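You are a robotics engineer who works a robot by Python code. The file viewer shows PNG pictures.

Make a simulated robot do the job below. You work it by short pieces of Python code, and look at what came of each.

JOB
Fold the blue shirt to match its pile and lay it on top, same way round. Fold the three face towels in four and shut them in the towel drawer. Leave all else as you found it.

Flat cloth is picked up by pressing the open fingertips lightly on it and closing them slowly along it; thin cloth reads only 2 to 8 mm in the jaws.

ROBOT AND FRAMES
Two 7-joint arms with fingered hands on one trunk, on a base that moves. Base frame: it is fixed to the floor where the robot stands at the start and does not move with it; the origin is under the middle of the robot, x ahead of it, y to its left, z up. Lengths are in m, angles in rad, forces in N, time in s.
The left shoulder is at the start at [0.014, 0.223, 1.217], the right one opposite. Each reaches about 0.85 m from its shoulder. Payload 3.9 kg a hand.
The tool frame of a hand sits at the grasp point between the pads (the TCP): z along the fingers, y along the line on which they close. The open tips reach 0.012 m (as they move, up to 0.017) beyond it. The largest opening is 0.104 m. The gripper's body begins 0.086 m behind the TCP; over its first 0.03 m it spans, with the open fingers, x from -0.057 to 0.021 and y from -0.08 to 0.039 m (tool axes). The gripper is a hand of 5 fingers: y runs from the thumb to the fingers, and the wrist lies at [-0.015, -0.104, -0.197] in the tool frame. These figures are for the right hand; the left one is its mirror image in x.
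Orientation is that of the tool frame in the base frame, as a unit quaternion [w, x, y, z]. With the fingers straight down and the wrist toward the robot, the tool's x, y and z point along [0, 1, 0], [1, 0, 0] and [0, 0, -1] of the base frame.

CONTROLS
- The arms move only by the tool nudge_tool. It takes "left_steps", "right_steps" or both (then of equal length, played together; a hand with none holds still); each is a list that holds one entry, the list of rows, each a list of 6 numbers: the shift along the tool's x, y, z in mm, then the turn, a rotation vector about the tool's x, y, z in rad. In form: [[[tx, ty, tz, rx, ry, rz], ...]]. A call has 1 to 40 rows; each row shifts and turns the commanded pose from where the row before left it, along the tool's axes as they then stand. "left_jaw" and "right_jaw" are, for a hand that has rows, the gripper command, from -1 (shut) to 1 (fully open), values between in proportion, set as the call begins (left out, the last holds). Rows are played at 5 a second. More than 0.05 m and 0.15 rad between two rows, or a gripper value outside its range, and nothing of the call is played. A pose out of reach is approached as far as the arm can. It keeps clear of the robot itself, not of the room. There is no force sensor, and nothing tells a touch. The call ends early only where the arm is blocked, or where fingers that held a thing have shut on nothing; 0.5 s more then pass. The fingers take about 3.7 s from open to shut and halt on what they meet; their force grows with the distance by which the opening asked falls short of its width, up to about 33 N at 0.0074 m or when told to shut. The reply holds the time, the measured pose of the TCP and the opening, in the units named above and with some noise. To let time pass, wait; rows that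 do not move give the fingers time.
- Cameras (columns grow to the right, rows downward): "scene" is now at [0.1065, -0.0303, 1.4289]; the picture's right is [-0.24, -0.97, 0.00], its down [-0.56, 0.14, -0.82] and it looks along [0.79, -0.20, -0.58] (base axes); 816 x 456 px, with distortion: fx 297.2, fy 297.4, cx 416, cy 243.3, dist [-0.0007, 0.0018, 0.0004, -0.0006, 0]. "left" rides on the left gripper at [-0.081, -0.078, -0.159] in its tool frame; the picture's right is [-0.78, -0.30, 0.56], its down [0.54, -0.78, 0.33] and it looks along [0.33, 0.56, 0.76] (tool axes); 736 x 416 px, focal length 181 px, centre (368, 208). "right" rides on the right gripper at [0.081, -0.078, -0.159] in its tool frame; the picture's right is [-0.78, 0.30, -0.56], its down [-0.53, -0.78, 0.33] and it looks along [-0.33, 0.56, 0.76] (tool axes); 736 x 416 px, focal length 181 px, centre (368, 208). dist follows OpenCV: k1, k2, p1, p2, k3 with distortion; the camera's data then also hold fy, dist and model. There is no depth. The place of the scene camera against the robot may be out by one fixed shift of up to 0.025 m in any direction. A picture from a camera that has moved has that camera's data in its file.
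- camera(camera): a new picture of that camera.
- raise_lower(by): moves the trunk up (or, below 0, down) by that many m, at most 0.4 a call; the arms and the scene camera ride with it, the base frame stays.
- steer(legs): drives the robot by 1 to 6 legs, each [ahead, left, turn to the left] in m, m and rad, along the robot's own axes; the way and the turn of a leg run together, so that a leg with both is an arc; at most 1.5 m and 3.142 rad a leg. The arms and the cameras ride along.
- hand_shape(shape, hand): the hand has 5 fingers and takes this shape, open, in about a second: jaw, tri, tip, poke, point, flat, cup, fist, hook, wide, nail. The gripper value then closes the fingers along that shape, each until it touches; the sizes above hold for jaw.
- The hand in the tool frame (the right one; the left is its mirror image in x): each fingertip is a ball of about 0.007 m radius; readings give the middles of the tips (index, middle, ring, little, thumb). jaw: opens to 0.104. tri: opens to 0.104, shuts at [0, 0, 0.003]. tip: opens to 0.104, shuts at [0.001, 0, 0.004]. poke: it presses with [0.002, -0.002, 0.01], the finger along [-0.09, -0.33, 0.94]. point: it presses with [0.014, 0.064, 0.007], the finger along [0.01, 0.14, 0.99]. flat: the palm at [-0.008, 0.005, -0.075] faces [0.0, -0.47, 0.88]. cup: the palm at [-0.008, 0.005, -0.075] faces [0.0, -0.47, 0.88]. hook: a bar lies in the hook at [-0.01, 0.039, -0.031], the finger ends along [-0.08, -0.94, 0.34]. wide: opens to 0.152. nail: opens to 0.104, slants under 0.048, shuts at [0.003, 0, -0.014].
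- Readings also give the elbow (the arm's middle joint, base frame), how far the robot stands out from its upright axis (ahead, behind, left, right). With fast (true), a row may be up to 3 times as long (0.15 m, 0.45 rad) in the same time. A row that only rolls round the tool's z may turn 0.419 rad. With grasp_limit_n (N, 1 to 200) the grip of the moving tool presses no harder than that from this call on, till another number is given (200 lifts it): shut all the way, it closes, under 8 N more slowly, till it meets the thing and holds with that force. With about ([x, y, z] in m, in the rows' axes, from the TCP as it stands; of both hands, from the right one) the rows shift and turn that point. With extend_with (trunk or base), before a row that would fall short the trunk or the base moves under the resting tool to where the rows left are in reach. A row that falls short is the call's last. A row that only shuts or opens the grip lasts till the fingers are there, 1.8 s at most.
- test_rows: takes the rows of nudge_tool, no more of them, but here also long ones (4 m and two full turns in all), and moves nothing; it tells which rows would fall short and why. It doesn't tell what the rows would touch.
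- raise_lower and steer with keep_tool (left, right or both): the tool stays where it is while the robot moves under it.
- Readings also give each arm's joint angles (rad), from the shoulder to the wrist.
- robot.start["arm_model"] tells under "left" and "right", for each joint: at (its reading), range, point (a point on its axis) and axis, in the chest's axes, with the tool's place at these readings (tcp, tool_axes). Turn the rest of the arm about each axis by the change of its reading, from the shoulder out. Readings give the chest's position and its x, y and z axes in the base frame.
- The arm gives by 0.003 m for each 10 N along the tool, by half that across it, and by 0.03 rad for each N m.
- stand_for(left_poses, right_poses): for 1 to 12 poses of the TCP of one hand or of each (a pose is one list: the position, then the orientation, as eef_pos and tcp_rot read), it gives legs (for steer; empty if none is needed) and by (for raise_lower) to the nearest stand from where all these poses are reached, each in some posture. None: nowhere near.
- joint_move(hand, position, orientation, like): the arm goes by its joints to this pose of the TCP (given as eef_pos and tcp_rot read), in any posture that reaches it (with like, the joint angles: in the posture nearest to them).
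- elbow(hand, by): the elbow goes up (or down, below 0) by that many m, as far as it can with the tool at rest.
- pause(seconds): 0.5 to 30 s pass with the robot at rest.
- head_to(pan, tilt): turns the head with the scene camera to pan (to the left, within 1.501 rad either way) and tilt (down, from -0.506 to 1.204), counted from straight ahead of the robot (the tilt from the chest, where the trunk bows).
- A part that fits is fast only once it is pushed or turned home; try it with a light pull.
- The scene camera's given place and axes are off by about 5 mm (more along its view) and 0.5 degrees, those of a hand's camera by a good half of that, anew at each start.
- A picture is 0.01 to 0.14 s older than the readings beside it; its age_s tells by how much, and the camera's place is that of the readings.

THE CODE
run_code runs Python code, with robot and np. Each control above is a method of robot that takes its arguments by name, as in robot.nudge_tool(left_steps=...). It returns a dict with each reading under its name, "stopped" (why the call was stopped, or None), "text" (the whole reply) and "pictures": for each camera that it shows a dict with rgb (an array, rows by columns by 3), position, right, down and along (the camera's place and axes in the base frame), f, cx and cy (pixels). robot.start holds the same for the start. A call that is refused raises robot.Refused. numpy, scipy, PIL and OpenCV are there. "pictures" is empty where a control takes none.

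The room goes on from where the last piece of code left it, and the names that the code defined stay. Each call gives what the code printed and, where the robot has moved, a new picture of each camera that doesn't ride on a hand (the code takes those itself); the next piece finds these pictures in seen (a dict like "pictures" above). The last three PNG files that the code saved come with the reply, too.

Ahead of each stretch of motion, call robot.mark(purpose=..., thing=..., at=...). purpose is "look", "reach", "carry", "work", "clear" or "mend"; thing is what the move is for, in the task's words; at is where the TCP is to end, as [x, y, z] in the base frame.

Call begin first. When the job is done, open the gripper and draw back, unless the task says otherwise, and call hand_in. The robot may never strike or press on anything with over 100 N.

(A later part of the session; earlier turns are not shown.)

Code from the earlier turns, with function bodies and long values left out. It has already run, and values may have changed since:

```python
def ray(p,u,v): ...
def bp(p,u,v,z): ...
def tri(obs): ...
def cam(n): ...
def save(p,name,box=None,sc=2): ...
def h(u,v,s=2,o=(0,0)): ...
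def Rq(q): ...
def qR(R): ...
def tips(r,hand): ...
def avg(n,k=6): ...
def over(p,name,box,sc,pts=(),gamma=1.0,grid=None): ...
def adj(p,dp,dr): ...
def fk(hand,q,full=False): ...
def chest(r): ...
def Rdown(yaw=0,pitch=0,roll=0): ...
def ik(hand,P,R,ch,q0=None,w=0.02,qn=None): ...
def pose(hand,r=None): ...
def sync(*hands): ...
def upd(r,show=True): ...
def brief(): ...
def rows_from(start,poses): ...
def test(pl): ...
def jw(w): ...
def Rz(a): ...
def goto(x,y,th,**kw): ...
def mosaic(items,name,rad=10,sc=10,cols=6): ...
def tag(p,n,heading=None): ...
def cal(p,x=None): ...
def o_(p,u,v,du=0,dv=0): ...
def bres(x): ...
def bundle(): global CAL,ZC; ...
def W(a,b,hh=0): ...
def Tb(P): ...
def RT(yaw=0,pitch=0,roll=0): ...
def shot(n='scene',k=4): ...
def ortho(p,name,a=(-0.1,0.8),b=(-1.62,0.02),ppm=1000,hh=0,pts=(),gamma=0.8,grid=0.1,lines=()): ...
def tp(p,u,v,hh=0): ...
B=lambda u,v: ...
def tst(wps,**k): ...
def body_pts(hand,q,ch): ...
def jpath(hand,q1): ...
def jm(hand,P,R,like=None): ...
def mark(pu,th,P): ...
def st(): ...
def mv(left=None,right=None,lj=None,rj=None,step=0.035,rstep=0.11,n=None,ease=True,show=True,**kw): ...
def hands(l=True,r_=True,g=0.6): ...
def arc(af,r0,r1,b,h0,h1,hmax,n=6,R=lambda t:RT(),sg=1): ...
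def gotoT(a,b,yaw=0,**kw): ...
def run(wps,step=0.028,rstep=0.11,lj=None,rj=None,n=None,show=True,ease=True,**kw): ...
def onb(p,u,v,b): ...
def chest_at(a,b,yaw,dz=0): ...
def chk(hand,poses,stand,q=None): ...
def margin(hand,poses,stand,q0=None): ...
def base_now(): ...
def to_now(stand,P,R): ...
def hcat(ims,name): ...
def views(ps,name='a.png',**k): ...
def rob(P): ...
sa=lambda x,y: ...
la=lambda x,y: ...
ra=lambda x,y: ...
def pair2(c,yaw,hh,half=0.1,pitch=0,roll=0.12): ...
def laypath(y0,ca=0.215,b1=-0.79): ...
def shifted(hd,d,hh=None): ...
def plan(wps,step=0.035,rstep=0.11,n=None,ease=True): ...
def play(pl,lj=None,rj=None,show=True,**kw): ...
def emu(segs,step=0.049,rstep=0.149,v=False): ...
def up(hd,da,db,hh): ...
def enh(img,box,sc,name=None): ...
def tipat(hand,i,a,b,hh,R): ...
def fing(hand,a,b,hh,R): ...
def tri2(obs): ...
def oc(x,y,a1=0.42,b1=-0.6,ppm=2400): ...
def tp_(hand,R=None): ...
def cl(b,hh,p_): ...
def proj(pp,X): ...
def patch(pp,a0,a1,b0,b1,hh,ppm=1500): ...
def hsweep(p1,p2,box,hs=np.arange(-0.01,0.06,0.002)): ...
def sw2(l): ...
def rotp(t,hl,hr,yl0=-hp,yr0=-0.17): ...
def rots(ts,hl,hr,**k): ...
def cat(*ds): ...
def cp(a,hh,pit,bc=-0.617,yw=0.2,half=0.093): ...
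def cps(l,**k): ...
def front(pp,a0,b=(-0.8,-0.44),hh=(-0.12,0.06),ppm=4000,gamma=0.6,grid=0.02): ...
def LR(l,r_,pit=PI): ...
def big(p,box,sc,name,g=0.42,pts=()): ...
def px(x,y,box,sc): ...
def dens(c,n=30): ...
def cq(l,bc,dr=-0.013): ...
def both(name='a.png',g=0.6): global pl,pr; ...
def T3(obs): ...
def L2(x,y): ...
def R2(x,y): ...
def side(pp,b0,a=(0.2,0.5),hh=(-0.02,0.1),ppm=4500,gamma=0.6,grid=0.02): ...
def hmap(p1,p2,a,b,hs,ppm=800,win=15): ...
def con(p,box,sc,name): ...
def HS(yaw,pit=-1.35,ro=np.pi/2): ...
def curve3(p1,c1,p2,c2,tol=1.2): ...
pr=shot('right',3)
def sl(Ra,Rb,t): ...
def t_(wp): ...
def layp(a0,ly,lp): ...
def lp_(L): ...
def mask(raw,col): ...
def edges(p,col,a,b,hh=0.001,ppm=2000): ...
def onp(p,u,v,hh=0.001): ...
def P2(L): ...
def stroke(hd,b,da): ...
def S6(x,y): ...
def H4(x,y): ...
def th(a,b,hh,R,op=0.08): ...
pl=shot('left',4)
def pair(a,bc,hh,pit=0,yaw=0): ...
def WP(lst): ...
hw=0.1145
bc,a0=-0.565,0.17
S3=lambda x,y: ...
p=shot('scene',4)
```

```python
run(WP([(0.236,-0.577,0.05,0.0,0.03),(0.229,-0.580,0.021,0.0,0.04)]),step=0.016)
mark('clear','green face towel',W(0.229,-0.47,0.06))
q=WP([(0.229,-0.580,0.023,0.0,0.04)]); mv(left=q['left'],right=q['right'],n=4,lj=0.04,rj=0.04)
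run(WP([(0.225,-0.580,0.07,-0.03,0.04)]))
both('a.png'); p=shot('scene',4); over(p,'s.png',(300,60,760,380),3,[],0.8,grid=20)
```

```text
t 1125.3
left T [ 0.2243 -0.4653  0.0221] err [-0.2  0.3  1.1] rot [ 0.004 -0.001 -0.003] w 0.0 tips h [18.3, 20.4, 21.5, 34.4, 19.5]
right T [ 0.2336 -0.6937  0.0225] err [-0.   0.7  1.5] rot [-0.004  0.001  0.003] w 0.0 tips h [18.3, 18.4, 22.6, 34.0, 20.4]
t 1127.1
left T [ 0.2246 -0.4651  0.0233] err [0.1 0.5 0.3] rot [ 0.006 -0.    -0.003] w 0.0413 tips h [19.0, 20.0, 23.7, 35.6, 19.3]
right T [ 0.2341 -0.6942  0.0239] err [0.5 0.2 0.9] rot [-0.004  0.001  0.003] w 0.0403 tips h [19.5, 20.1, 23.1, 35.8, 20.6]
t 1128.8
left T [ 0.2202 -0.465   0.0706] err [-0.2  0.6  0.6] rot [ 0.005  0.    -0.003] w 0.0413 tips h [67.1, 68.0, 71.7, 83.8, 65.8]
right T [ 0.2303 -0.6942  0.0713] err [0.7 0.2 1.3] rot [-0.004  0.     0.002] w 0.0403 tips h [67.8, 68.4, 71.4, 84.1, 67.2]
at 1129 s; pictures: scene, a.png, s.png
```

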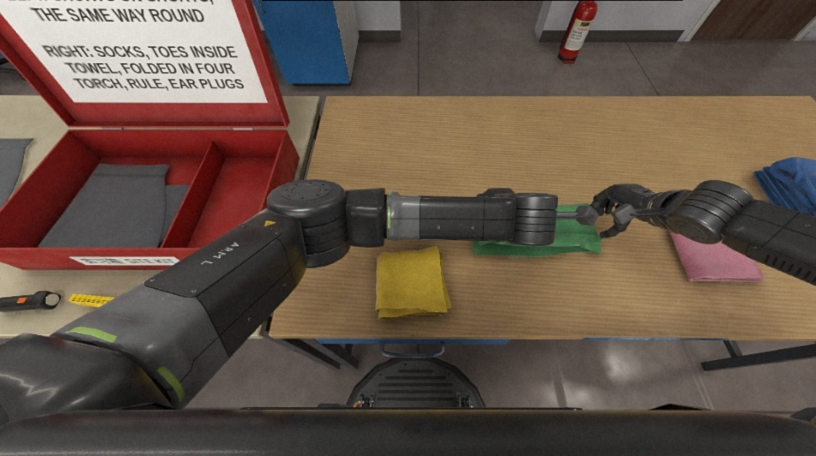

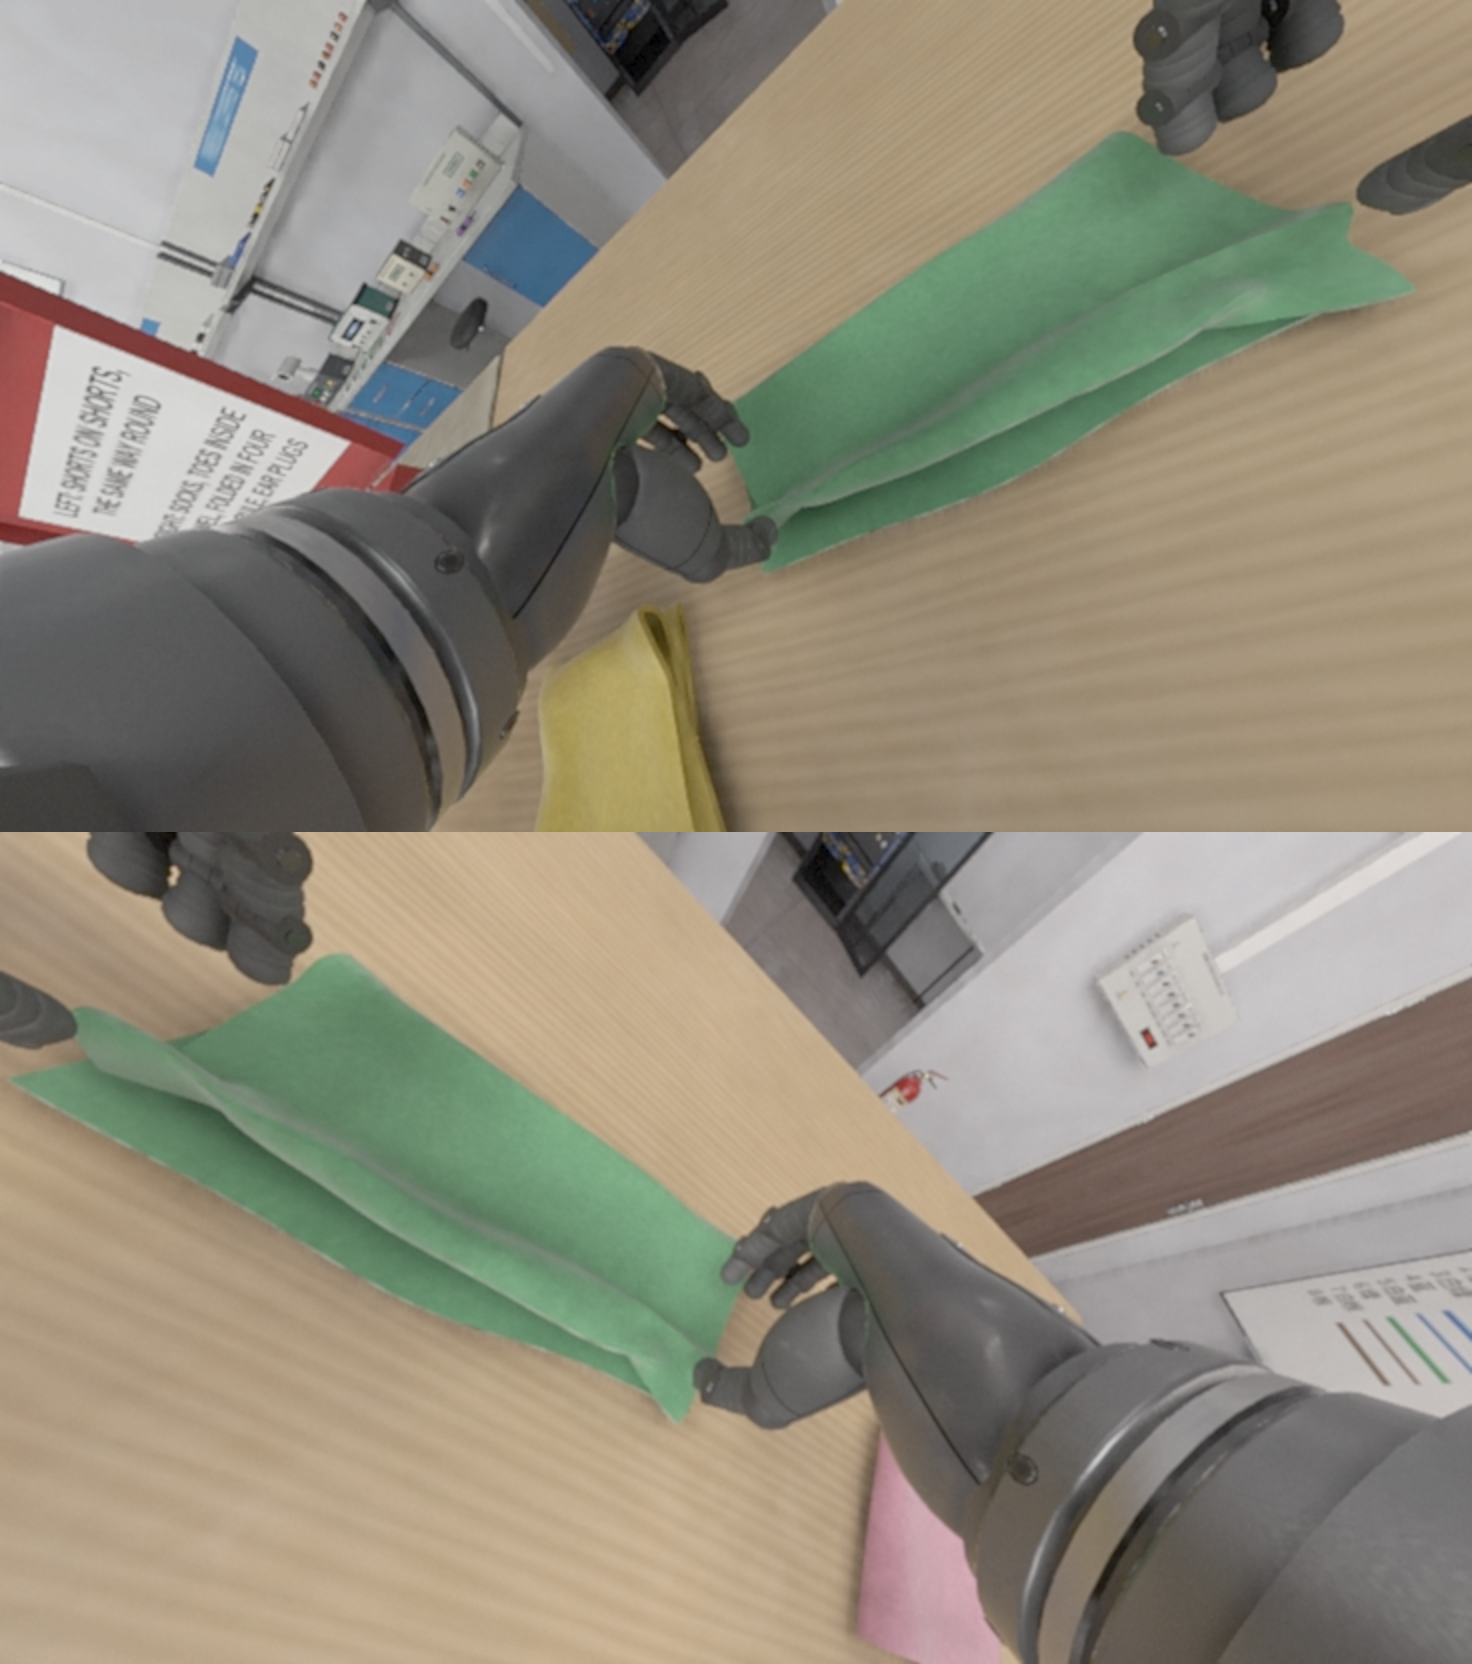

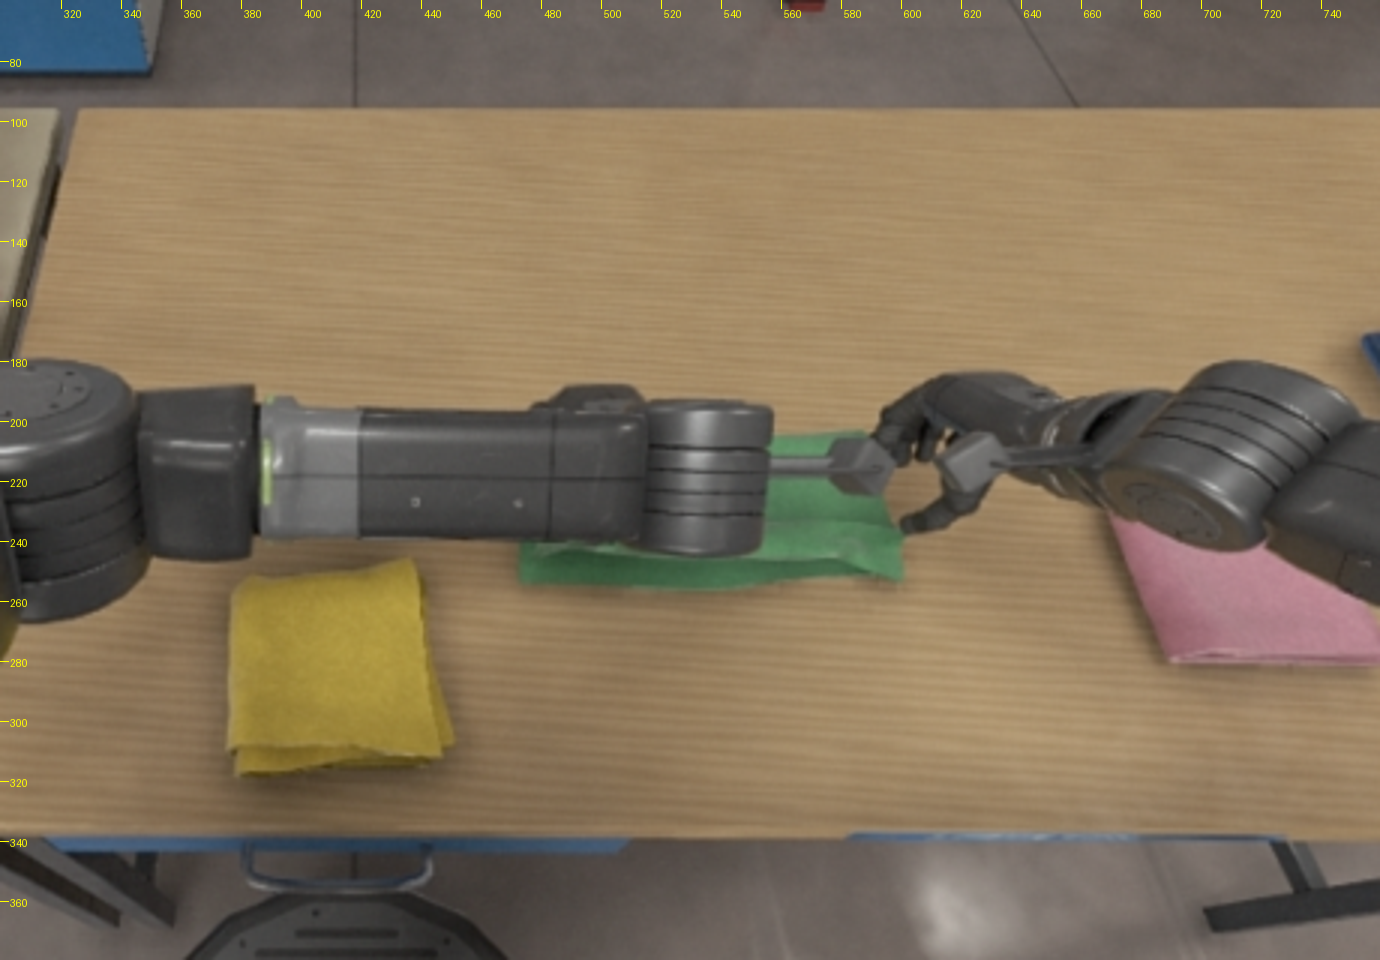

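```python
pl=shot('left',6); pr=shot('right',6)
A=over(pr,None,(0,50,380,310),4,[],0.8,grid=20); B=over(pl,None,(350,50,730,310),4,[],0.8,grid=20)
A.save('r.png'); B.save('l.png')
```

```text
at 1129 s; pictures: r.png, l.png
```

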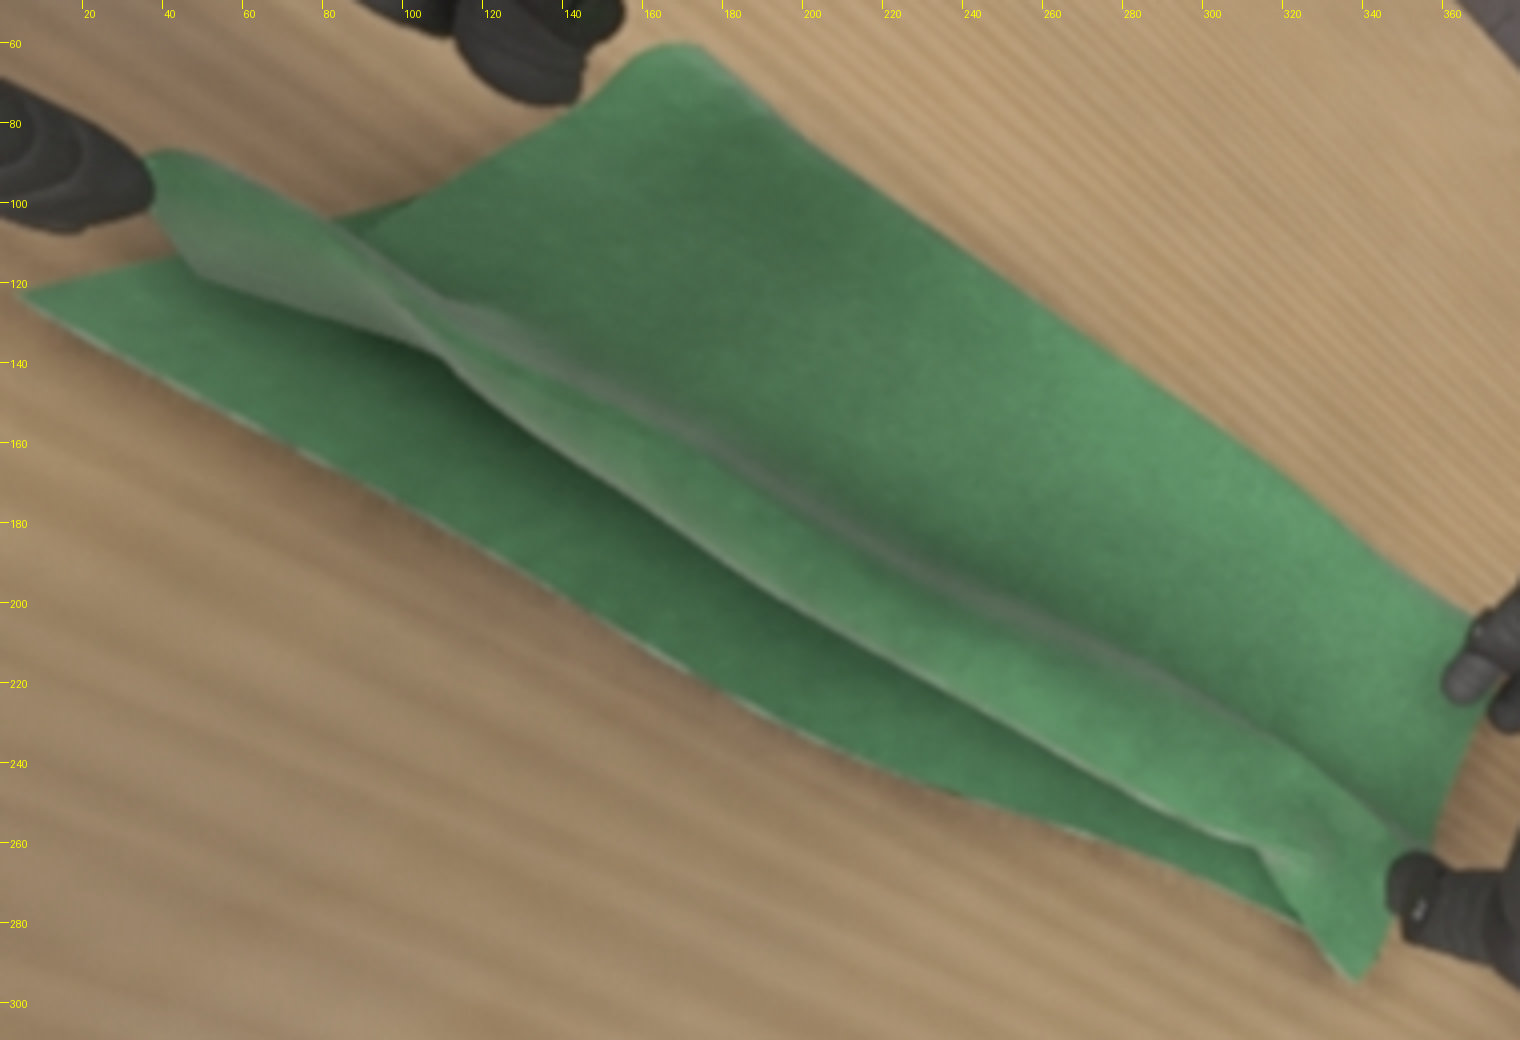

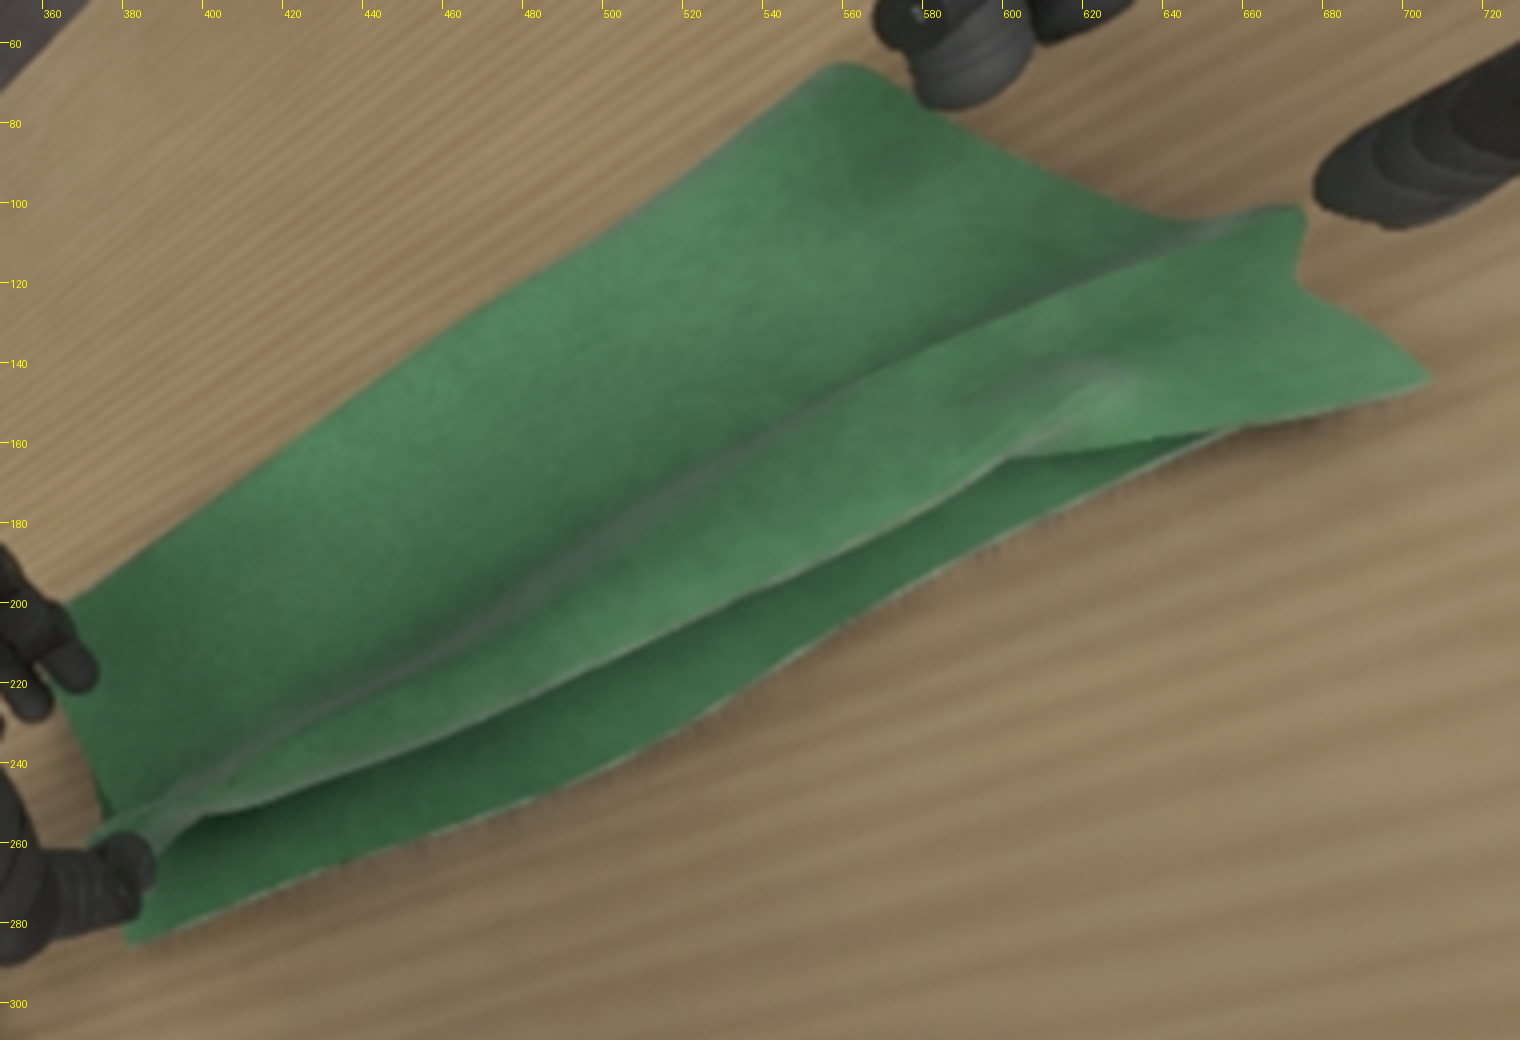

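```python
for nm,q in [('upper left corner',(pr,48,118)),('ul edge',(pr,110,139)),('edge',(pr,200,202)),('edge',(pr,290,253)),('edge',(pr,314,262)),('ur corner',(pr,338,295)),('ll corner',(pr,3,123)),('edge L',(pl,400,253)),('edge L',(pl,500,216)),('edge L',(pl,601,164)),('ur corner L',(pl,708,144)),('fold left',(pr,170,61)),('fold right',(pl,560,66)),('fold mid',(pr,280,142)),('fold mid L',(pl,470,127))]:
    print(nm,onp(*q,0.004),onp(*q,0.015))
print(T3([(pr,314,262),(pl,601,164)]),T3([(pr,110,139),(pl,400,253)]),T3([(pr,338,295),(pl,708,144)]),T3([(pr,40,87),(pl,372,258)]))
print(T3([(pl,672,101),(p,599,234)]))
ortho(pl,'l.png',a=(0.14,0.38),b=(-0.78,-0.38),ppm=3500,hh=0.008,grid=0.02);ortho(pr,'r.png',a=(0.14,0.38),b=(-0.78,-0.38),ppm=3500,hh=0.008,grid=0.02);
```

```text
upper left corner [ 0.2052 -0.4338  0.004 ] [ 0.2023 -0.443   0.015 ]
ul edge [ 0.2146 -0.4645  0.004 ] [ 0.2113 -0.4722  0.015 ]
edge [ 0.205  -0.5458  0.004 ] [ 0.2021 -0.5494  0.015 ]
edge [ 0.2036 -0.6436  0.004 ] [ 0.2008 -0.6423  0.015 ]
edge [ 0.2077 -0.6729  0.004 ] [ 0.2047 -0.6701  0.015 ]
ur corner [ 0.1878 -0.718   0.004 ] [ 0.1858 -0.713   0.015 ]
ll corner [ 0.1877 -0.4278  0.004 ] [ 0.1856 -0.4373  0.015 ]
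edge L [ 0.2169 -0.467   0.004 ] [ 0.2131 -0.471   0.015 ]
edge L [ 0.2052 -0.5863  0.004 ] [ 0.2019 -0.5845  0.015 ]
edge L [ 0.2088 -0.6747  0.004 ] [ 0.2054 -0.6685  0.015 ]
ur corner L [ 0.1884 -0.7218  0.004 ] [ 0.186  -0.7133  0.015 ]
fold left [ 0.3225 -0.4173  0.004 ] [ 0.3137 -0.4273  0.015 ]
fold right [ 0.3309 -0.7323  0.004 ] [ 0.3214 -0.7233  0.015 ]
fold mid [ 0.3237 -0.5525  0.004 ] [ 0.3149 -0.5558  0.015 ]
fold mid L [ 0.3306 -0.6265  0.004 ] [ 0.3212 -0.6227  0.015 ]
(array([ 0.207, -0.671,  0.01 ]), [[0.2, -0.4], [0.5, 0.3]]) (array([ 0.213, -0.471,  0.013]), [[0.8, -0.9], [0.4, 0.6]]) (array([ 0.186, -0.713,  0.016]), [[0.0, -0.1], [0.1, 0.0]]) (array([ 0.211, -0.446,  0.043]), [[1.8, -2.0], [0.8, 1.2]])
(array([ 0.208, -0.692,  0.059]), [[-0.1, 0.1], [0.0, -0.0]])
at 1129 s; pictures: l.png, r.png
```

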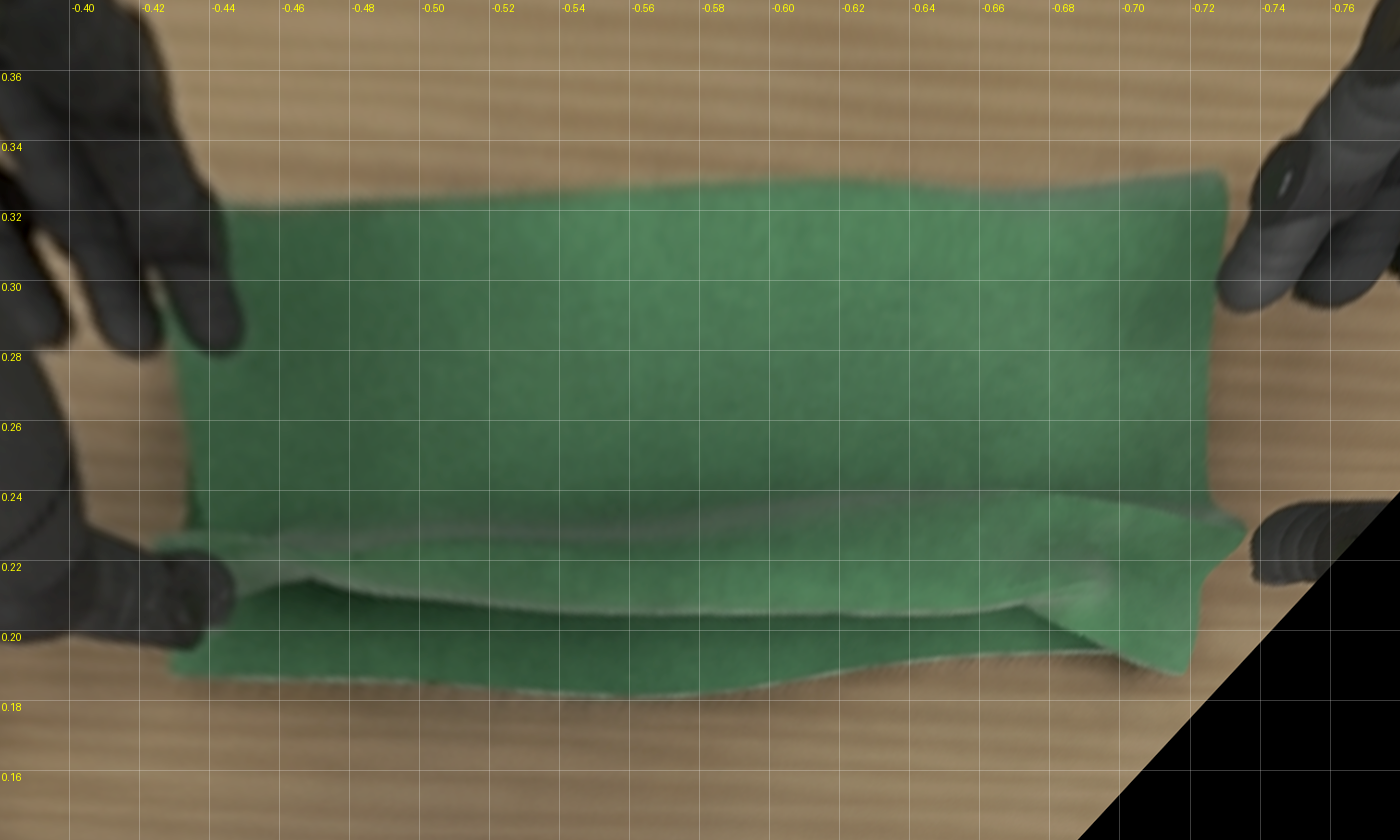

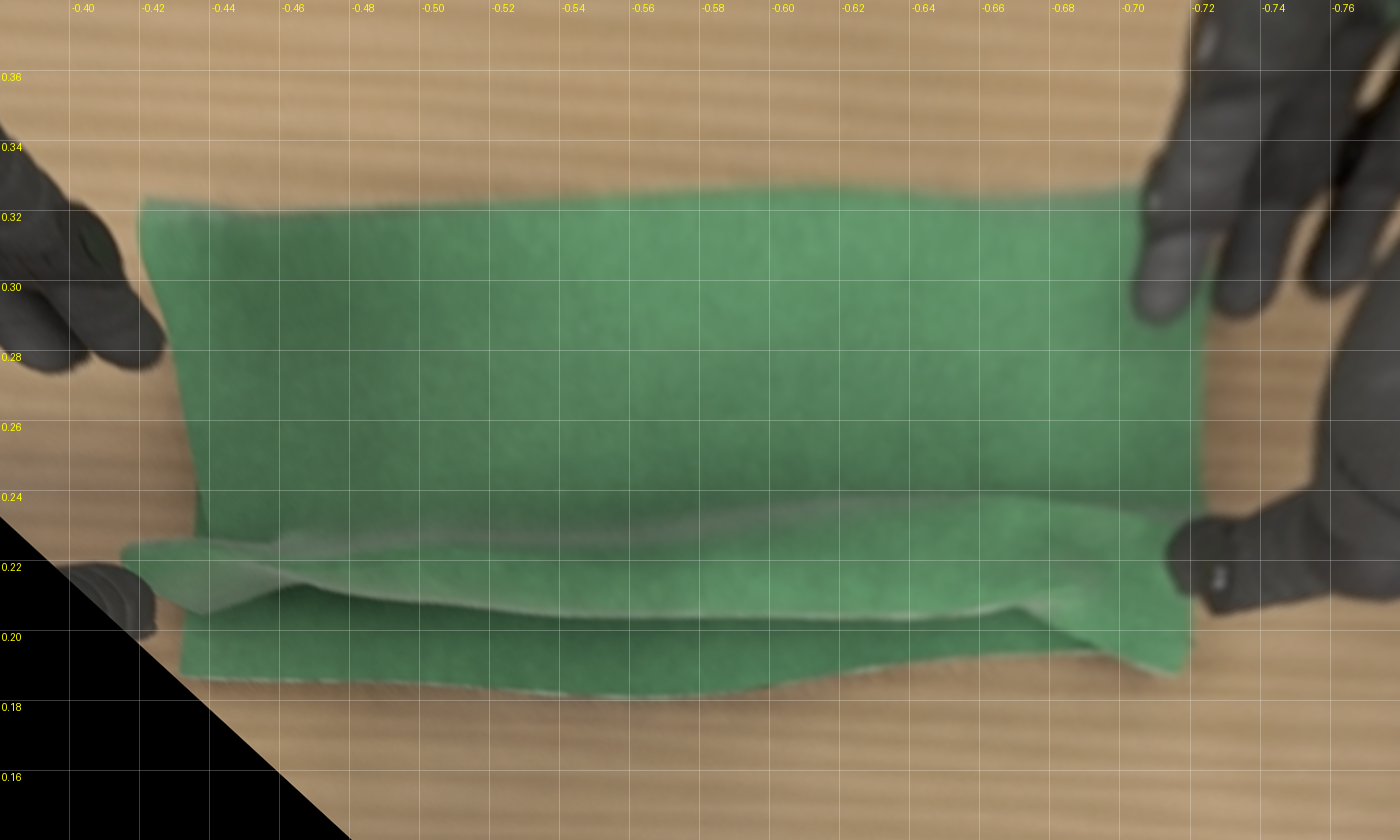

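```python
mark('mend','green face towel',W(0.219,-0.466,0.017))
q=WP([(0.2235,-0.580,0.017,0.0,0.04)]); run(q,n=4)
mv(left=q['left'],right=q['right'],n=8,ease=False,lj=0,rj=0)
run(WP([(0.245,-0.580,0.06,0.0,0.04),(0.288,-0.580,0.092,0.05,0.04),(0.296,-0.580,0.065,0.1,0.04),(0.272,-0.580,0.052,0.15,0.04)]),step=0.018)
both('a.png'); p=shot('scene',4); over(p,'s.png',(300,60,760,380),3,[],0.8,grid=20)
```

```text
t 1130.0
left T [ 0.2191 -0.4653  0.0178] err [0.1 0.3 0.8] rot [-0.    -0.003 -0.003] w 0.0413 tips h [13.6, 14.5, 18.1, 30.0, 13.7]
right T [ 0.2287 -0.6946  0.0181] err [ 0.6 -0.2  1.1] rot [-0.    -0.003 -0.   ] w 0.0403 tips h [13.9, 14.4, 17.3, 30.0, 14.7]
t 1133.7
left T [ 0.2191 -0.4653  0.0181] err [0.1 0.3 1.1] rot [-0.    -0.003 -0.003] w 0.0 tips h [12.3, 13.6, 17.9, 30.2, 15.2]
right T [ 0.2286 -0.6939  0.0186] err [0.5 0.5 1.6] rot [-0.    -0.003 -0.   ] w 0.0 tips h [13.5, 13.8, 18.6, 30.6, 15.7]
t 1136.4
left T [ 0.2677 -0.4651  0.0519] err [ 0.3  0.5 -0.1] rot [-0.     0.001 -0.   ] w 0.0 tips h [45.4, 46.9, 51.7, 63.5, 51.5]
right T [ 0.2775 -0.6944  0.0532] err [ 0.9 -0.   1.2] rot [ 0.003 -0.001  0.004] w 0.0 tips h [47.5, 47.8, 53.2, 64.6, 51.5]
at 1137 s; pictures: scene, a.png, s.png
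```

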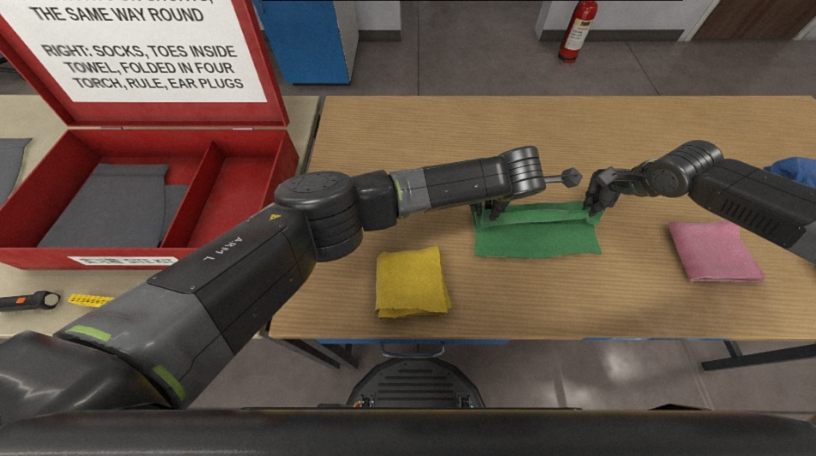

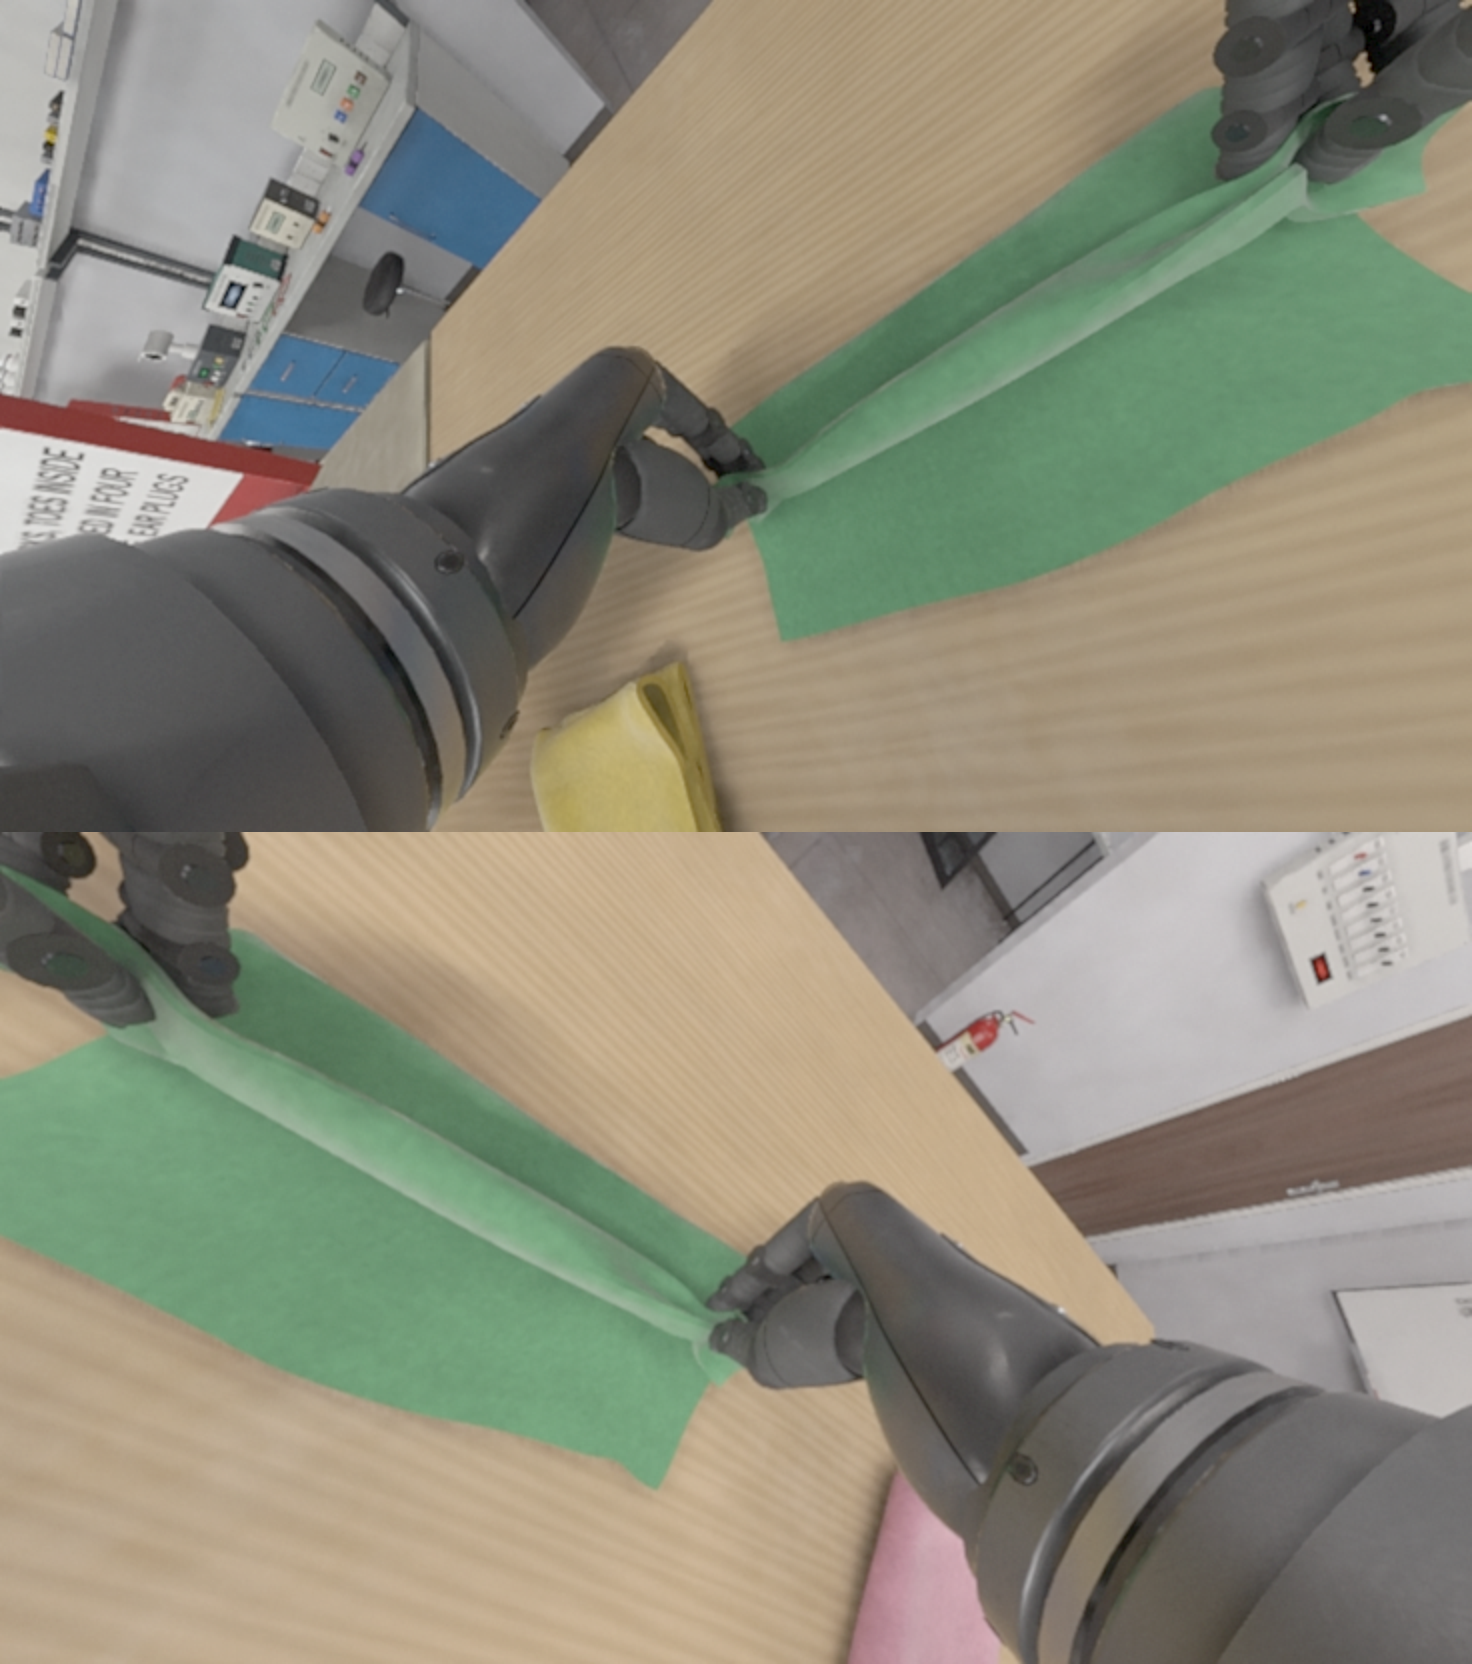

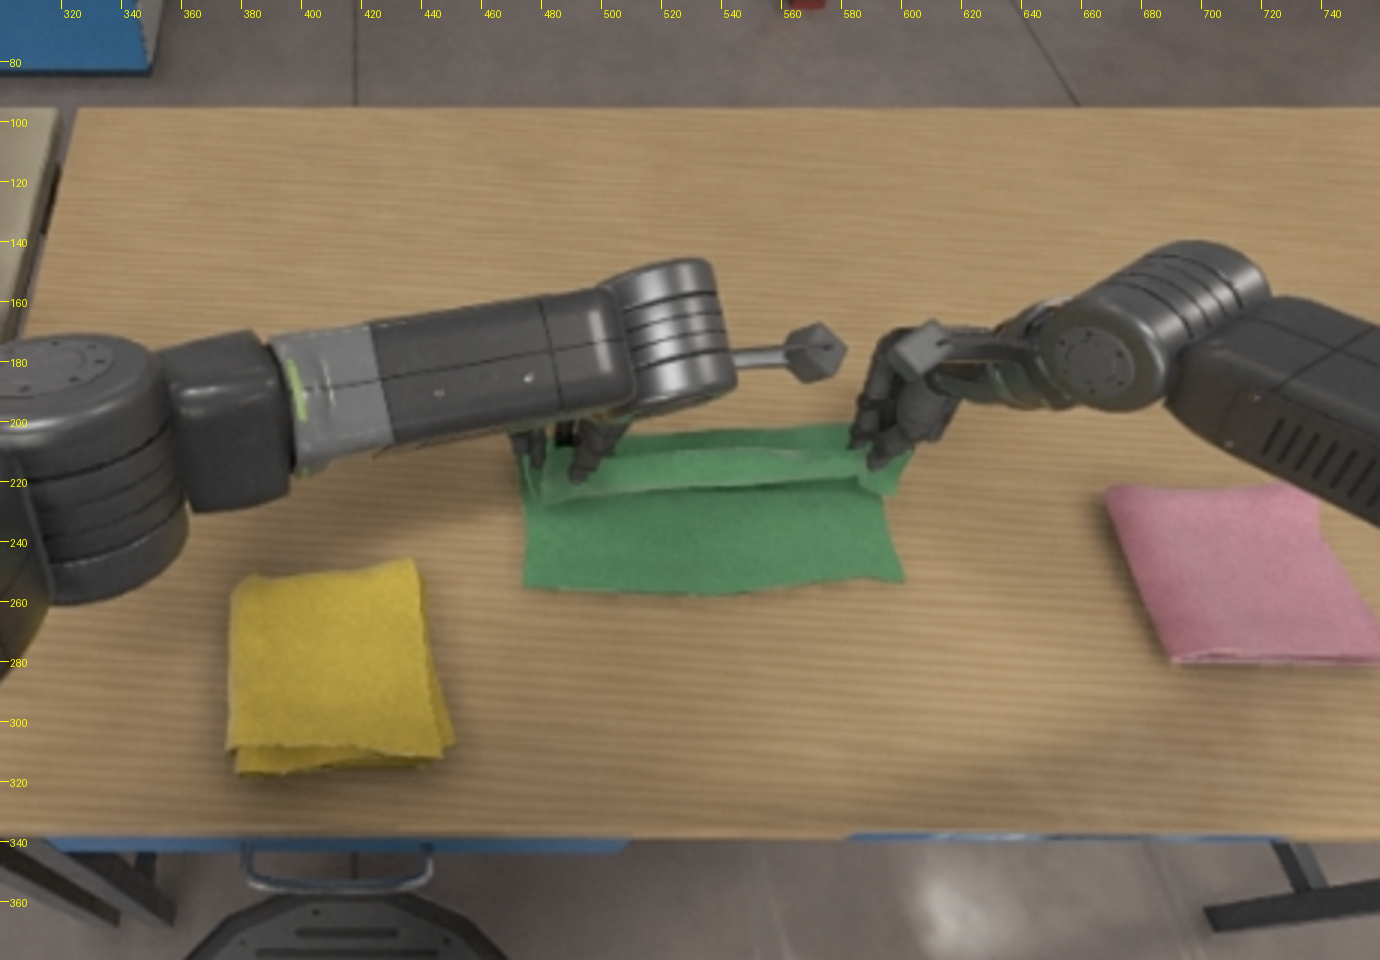

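```python
for nm,q in [('ll',L2(781,640)),('mid',L2(1020,582)),('r',L2(1410,393)),('lr',R2(657,1489)),('mid',R2(300,1378)),('ll s',S3(523,587)),('lr s',S3(905,583))]: print(nm,onp(*q))
for nm,q in [('fold l',R2(240,930)),('fold m',R2(480,1097)),('fold r',L2(1210,88)),('fold m',L2(950,275)),('fold s',S3(700,430)),('fold s r',S3(850,423))]: print(nm,onp(*q,0.015),onp(*q,0.025))
print(T3([S3(893,497),L2(1424,189),R2(720,1384)]),T3([S3(545,506),R2(110,1037)]))
```

```text
ll [ 0.1863 -0.4274  0.001 ]
mid [ 0.1775 -0.5549  0.001 ]
r [ 0.1953 -0.6931  0.001 ]
lr [ 0.1906 -0.7218  0.001 ]
mid [ 0.1769 -0.5609  0.001 ]
ll s [ 0.1847 -0.4257  0.001 ]
lr s [ 0.1888 -0.7217  0.001 ]
fold l [ 0.3123 -0.4311  0.015 ] [ 0.3078 -0.4404  0.025 ]
fold m [ 0.3139 -0.5324  0.015 ] [ 0.3094 -0.5366  0.025 ]
fold r [ 0.3322 -0.7289  0.015 ] [ 0.3266 -0.7201  0.025 ]
fold m [ 0.3235 -0.6095  0.015 ] [ 0.3184 -0.6066  0.025 ]
fold s [ 0.3247 -0.584   0.015 ] [ 0.3172 -0.5792  0.025 ]
fold s r [ 0.3322 -0.7111  0.015 ] [ 0.3246 -0.7042  0.025 ]
(array([ 0.25 , -0.716,  0.03 ]), [[0.4, -0.3], [-3.7, 2.0], [0.0, 0.5]]) (array([ 0.25 , -0.447,  0.015]), [[0.0, 0.0], [-0.0, -0.1]])
at 1137 s; pictures: none, as the robot has not moved
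```

```python
mark('work','green face towel',W(0.24,-0.466,0.057))
run(WP([(0.250,-0.580,0.057,0.2,0.04)]),n=3)
q=WP([(0.228,-0.580,0.058,0.2,0.04)]); mv(left=q['left'],right=q['right'],n=9,ease=False,lj=0.045,rj=0.045)
both('a.png'); p=shot('scene',4); over(p,'s.png',(300,60,760,380),3,[],0.8,grid=20)
```

```text
t 1137.6
left T [ 0.2457 -0.465   0.0571] err [0.3 0.6 0.1] rot [ 0.005  0.003 -0.002] w 0.0 tips h [50.3, 52.0, 57.1, 68.7, 57.3]
right T [ 0.255  -0.694   0.0586] err [0.4 0.4 1.6] rot [-0.     0.003  0.004] w 0.0 tips h [52.7, 53.1, 58.7, 69.9, 57.3]
t 1140.3
left T [ 0.224  -0.4653  0.0582] err [0.5 0.3 0.2] rot [ 0.005  0.003 -0.002] w 0.0455 tips h [49.2, 48.3, 52.7, 64.4, 62.2]
right T [ 0.2336 -0.694   0.0589] err [1.  0.4 0.9] rot [-0.     0.003  0.004] w 0.0447 tips h [49.3, 49.3, 52.6, 64.5, 62.1]
at 1140 s; pictures: scene, a.png, s.png
```

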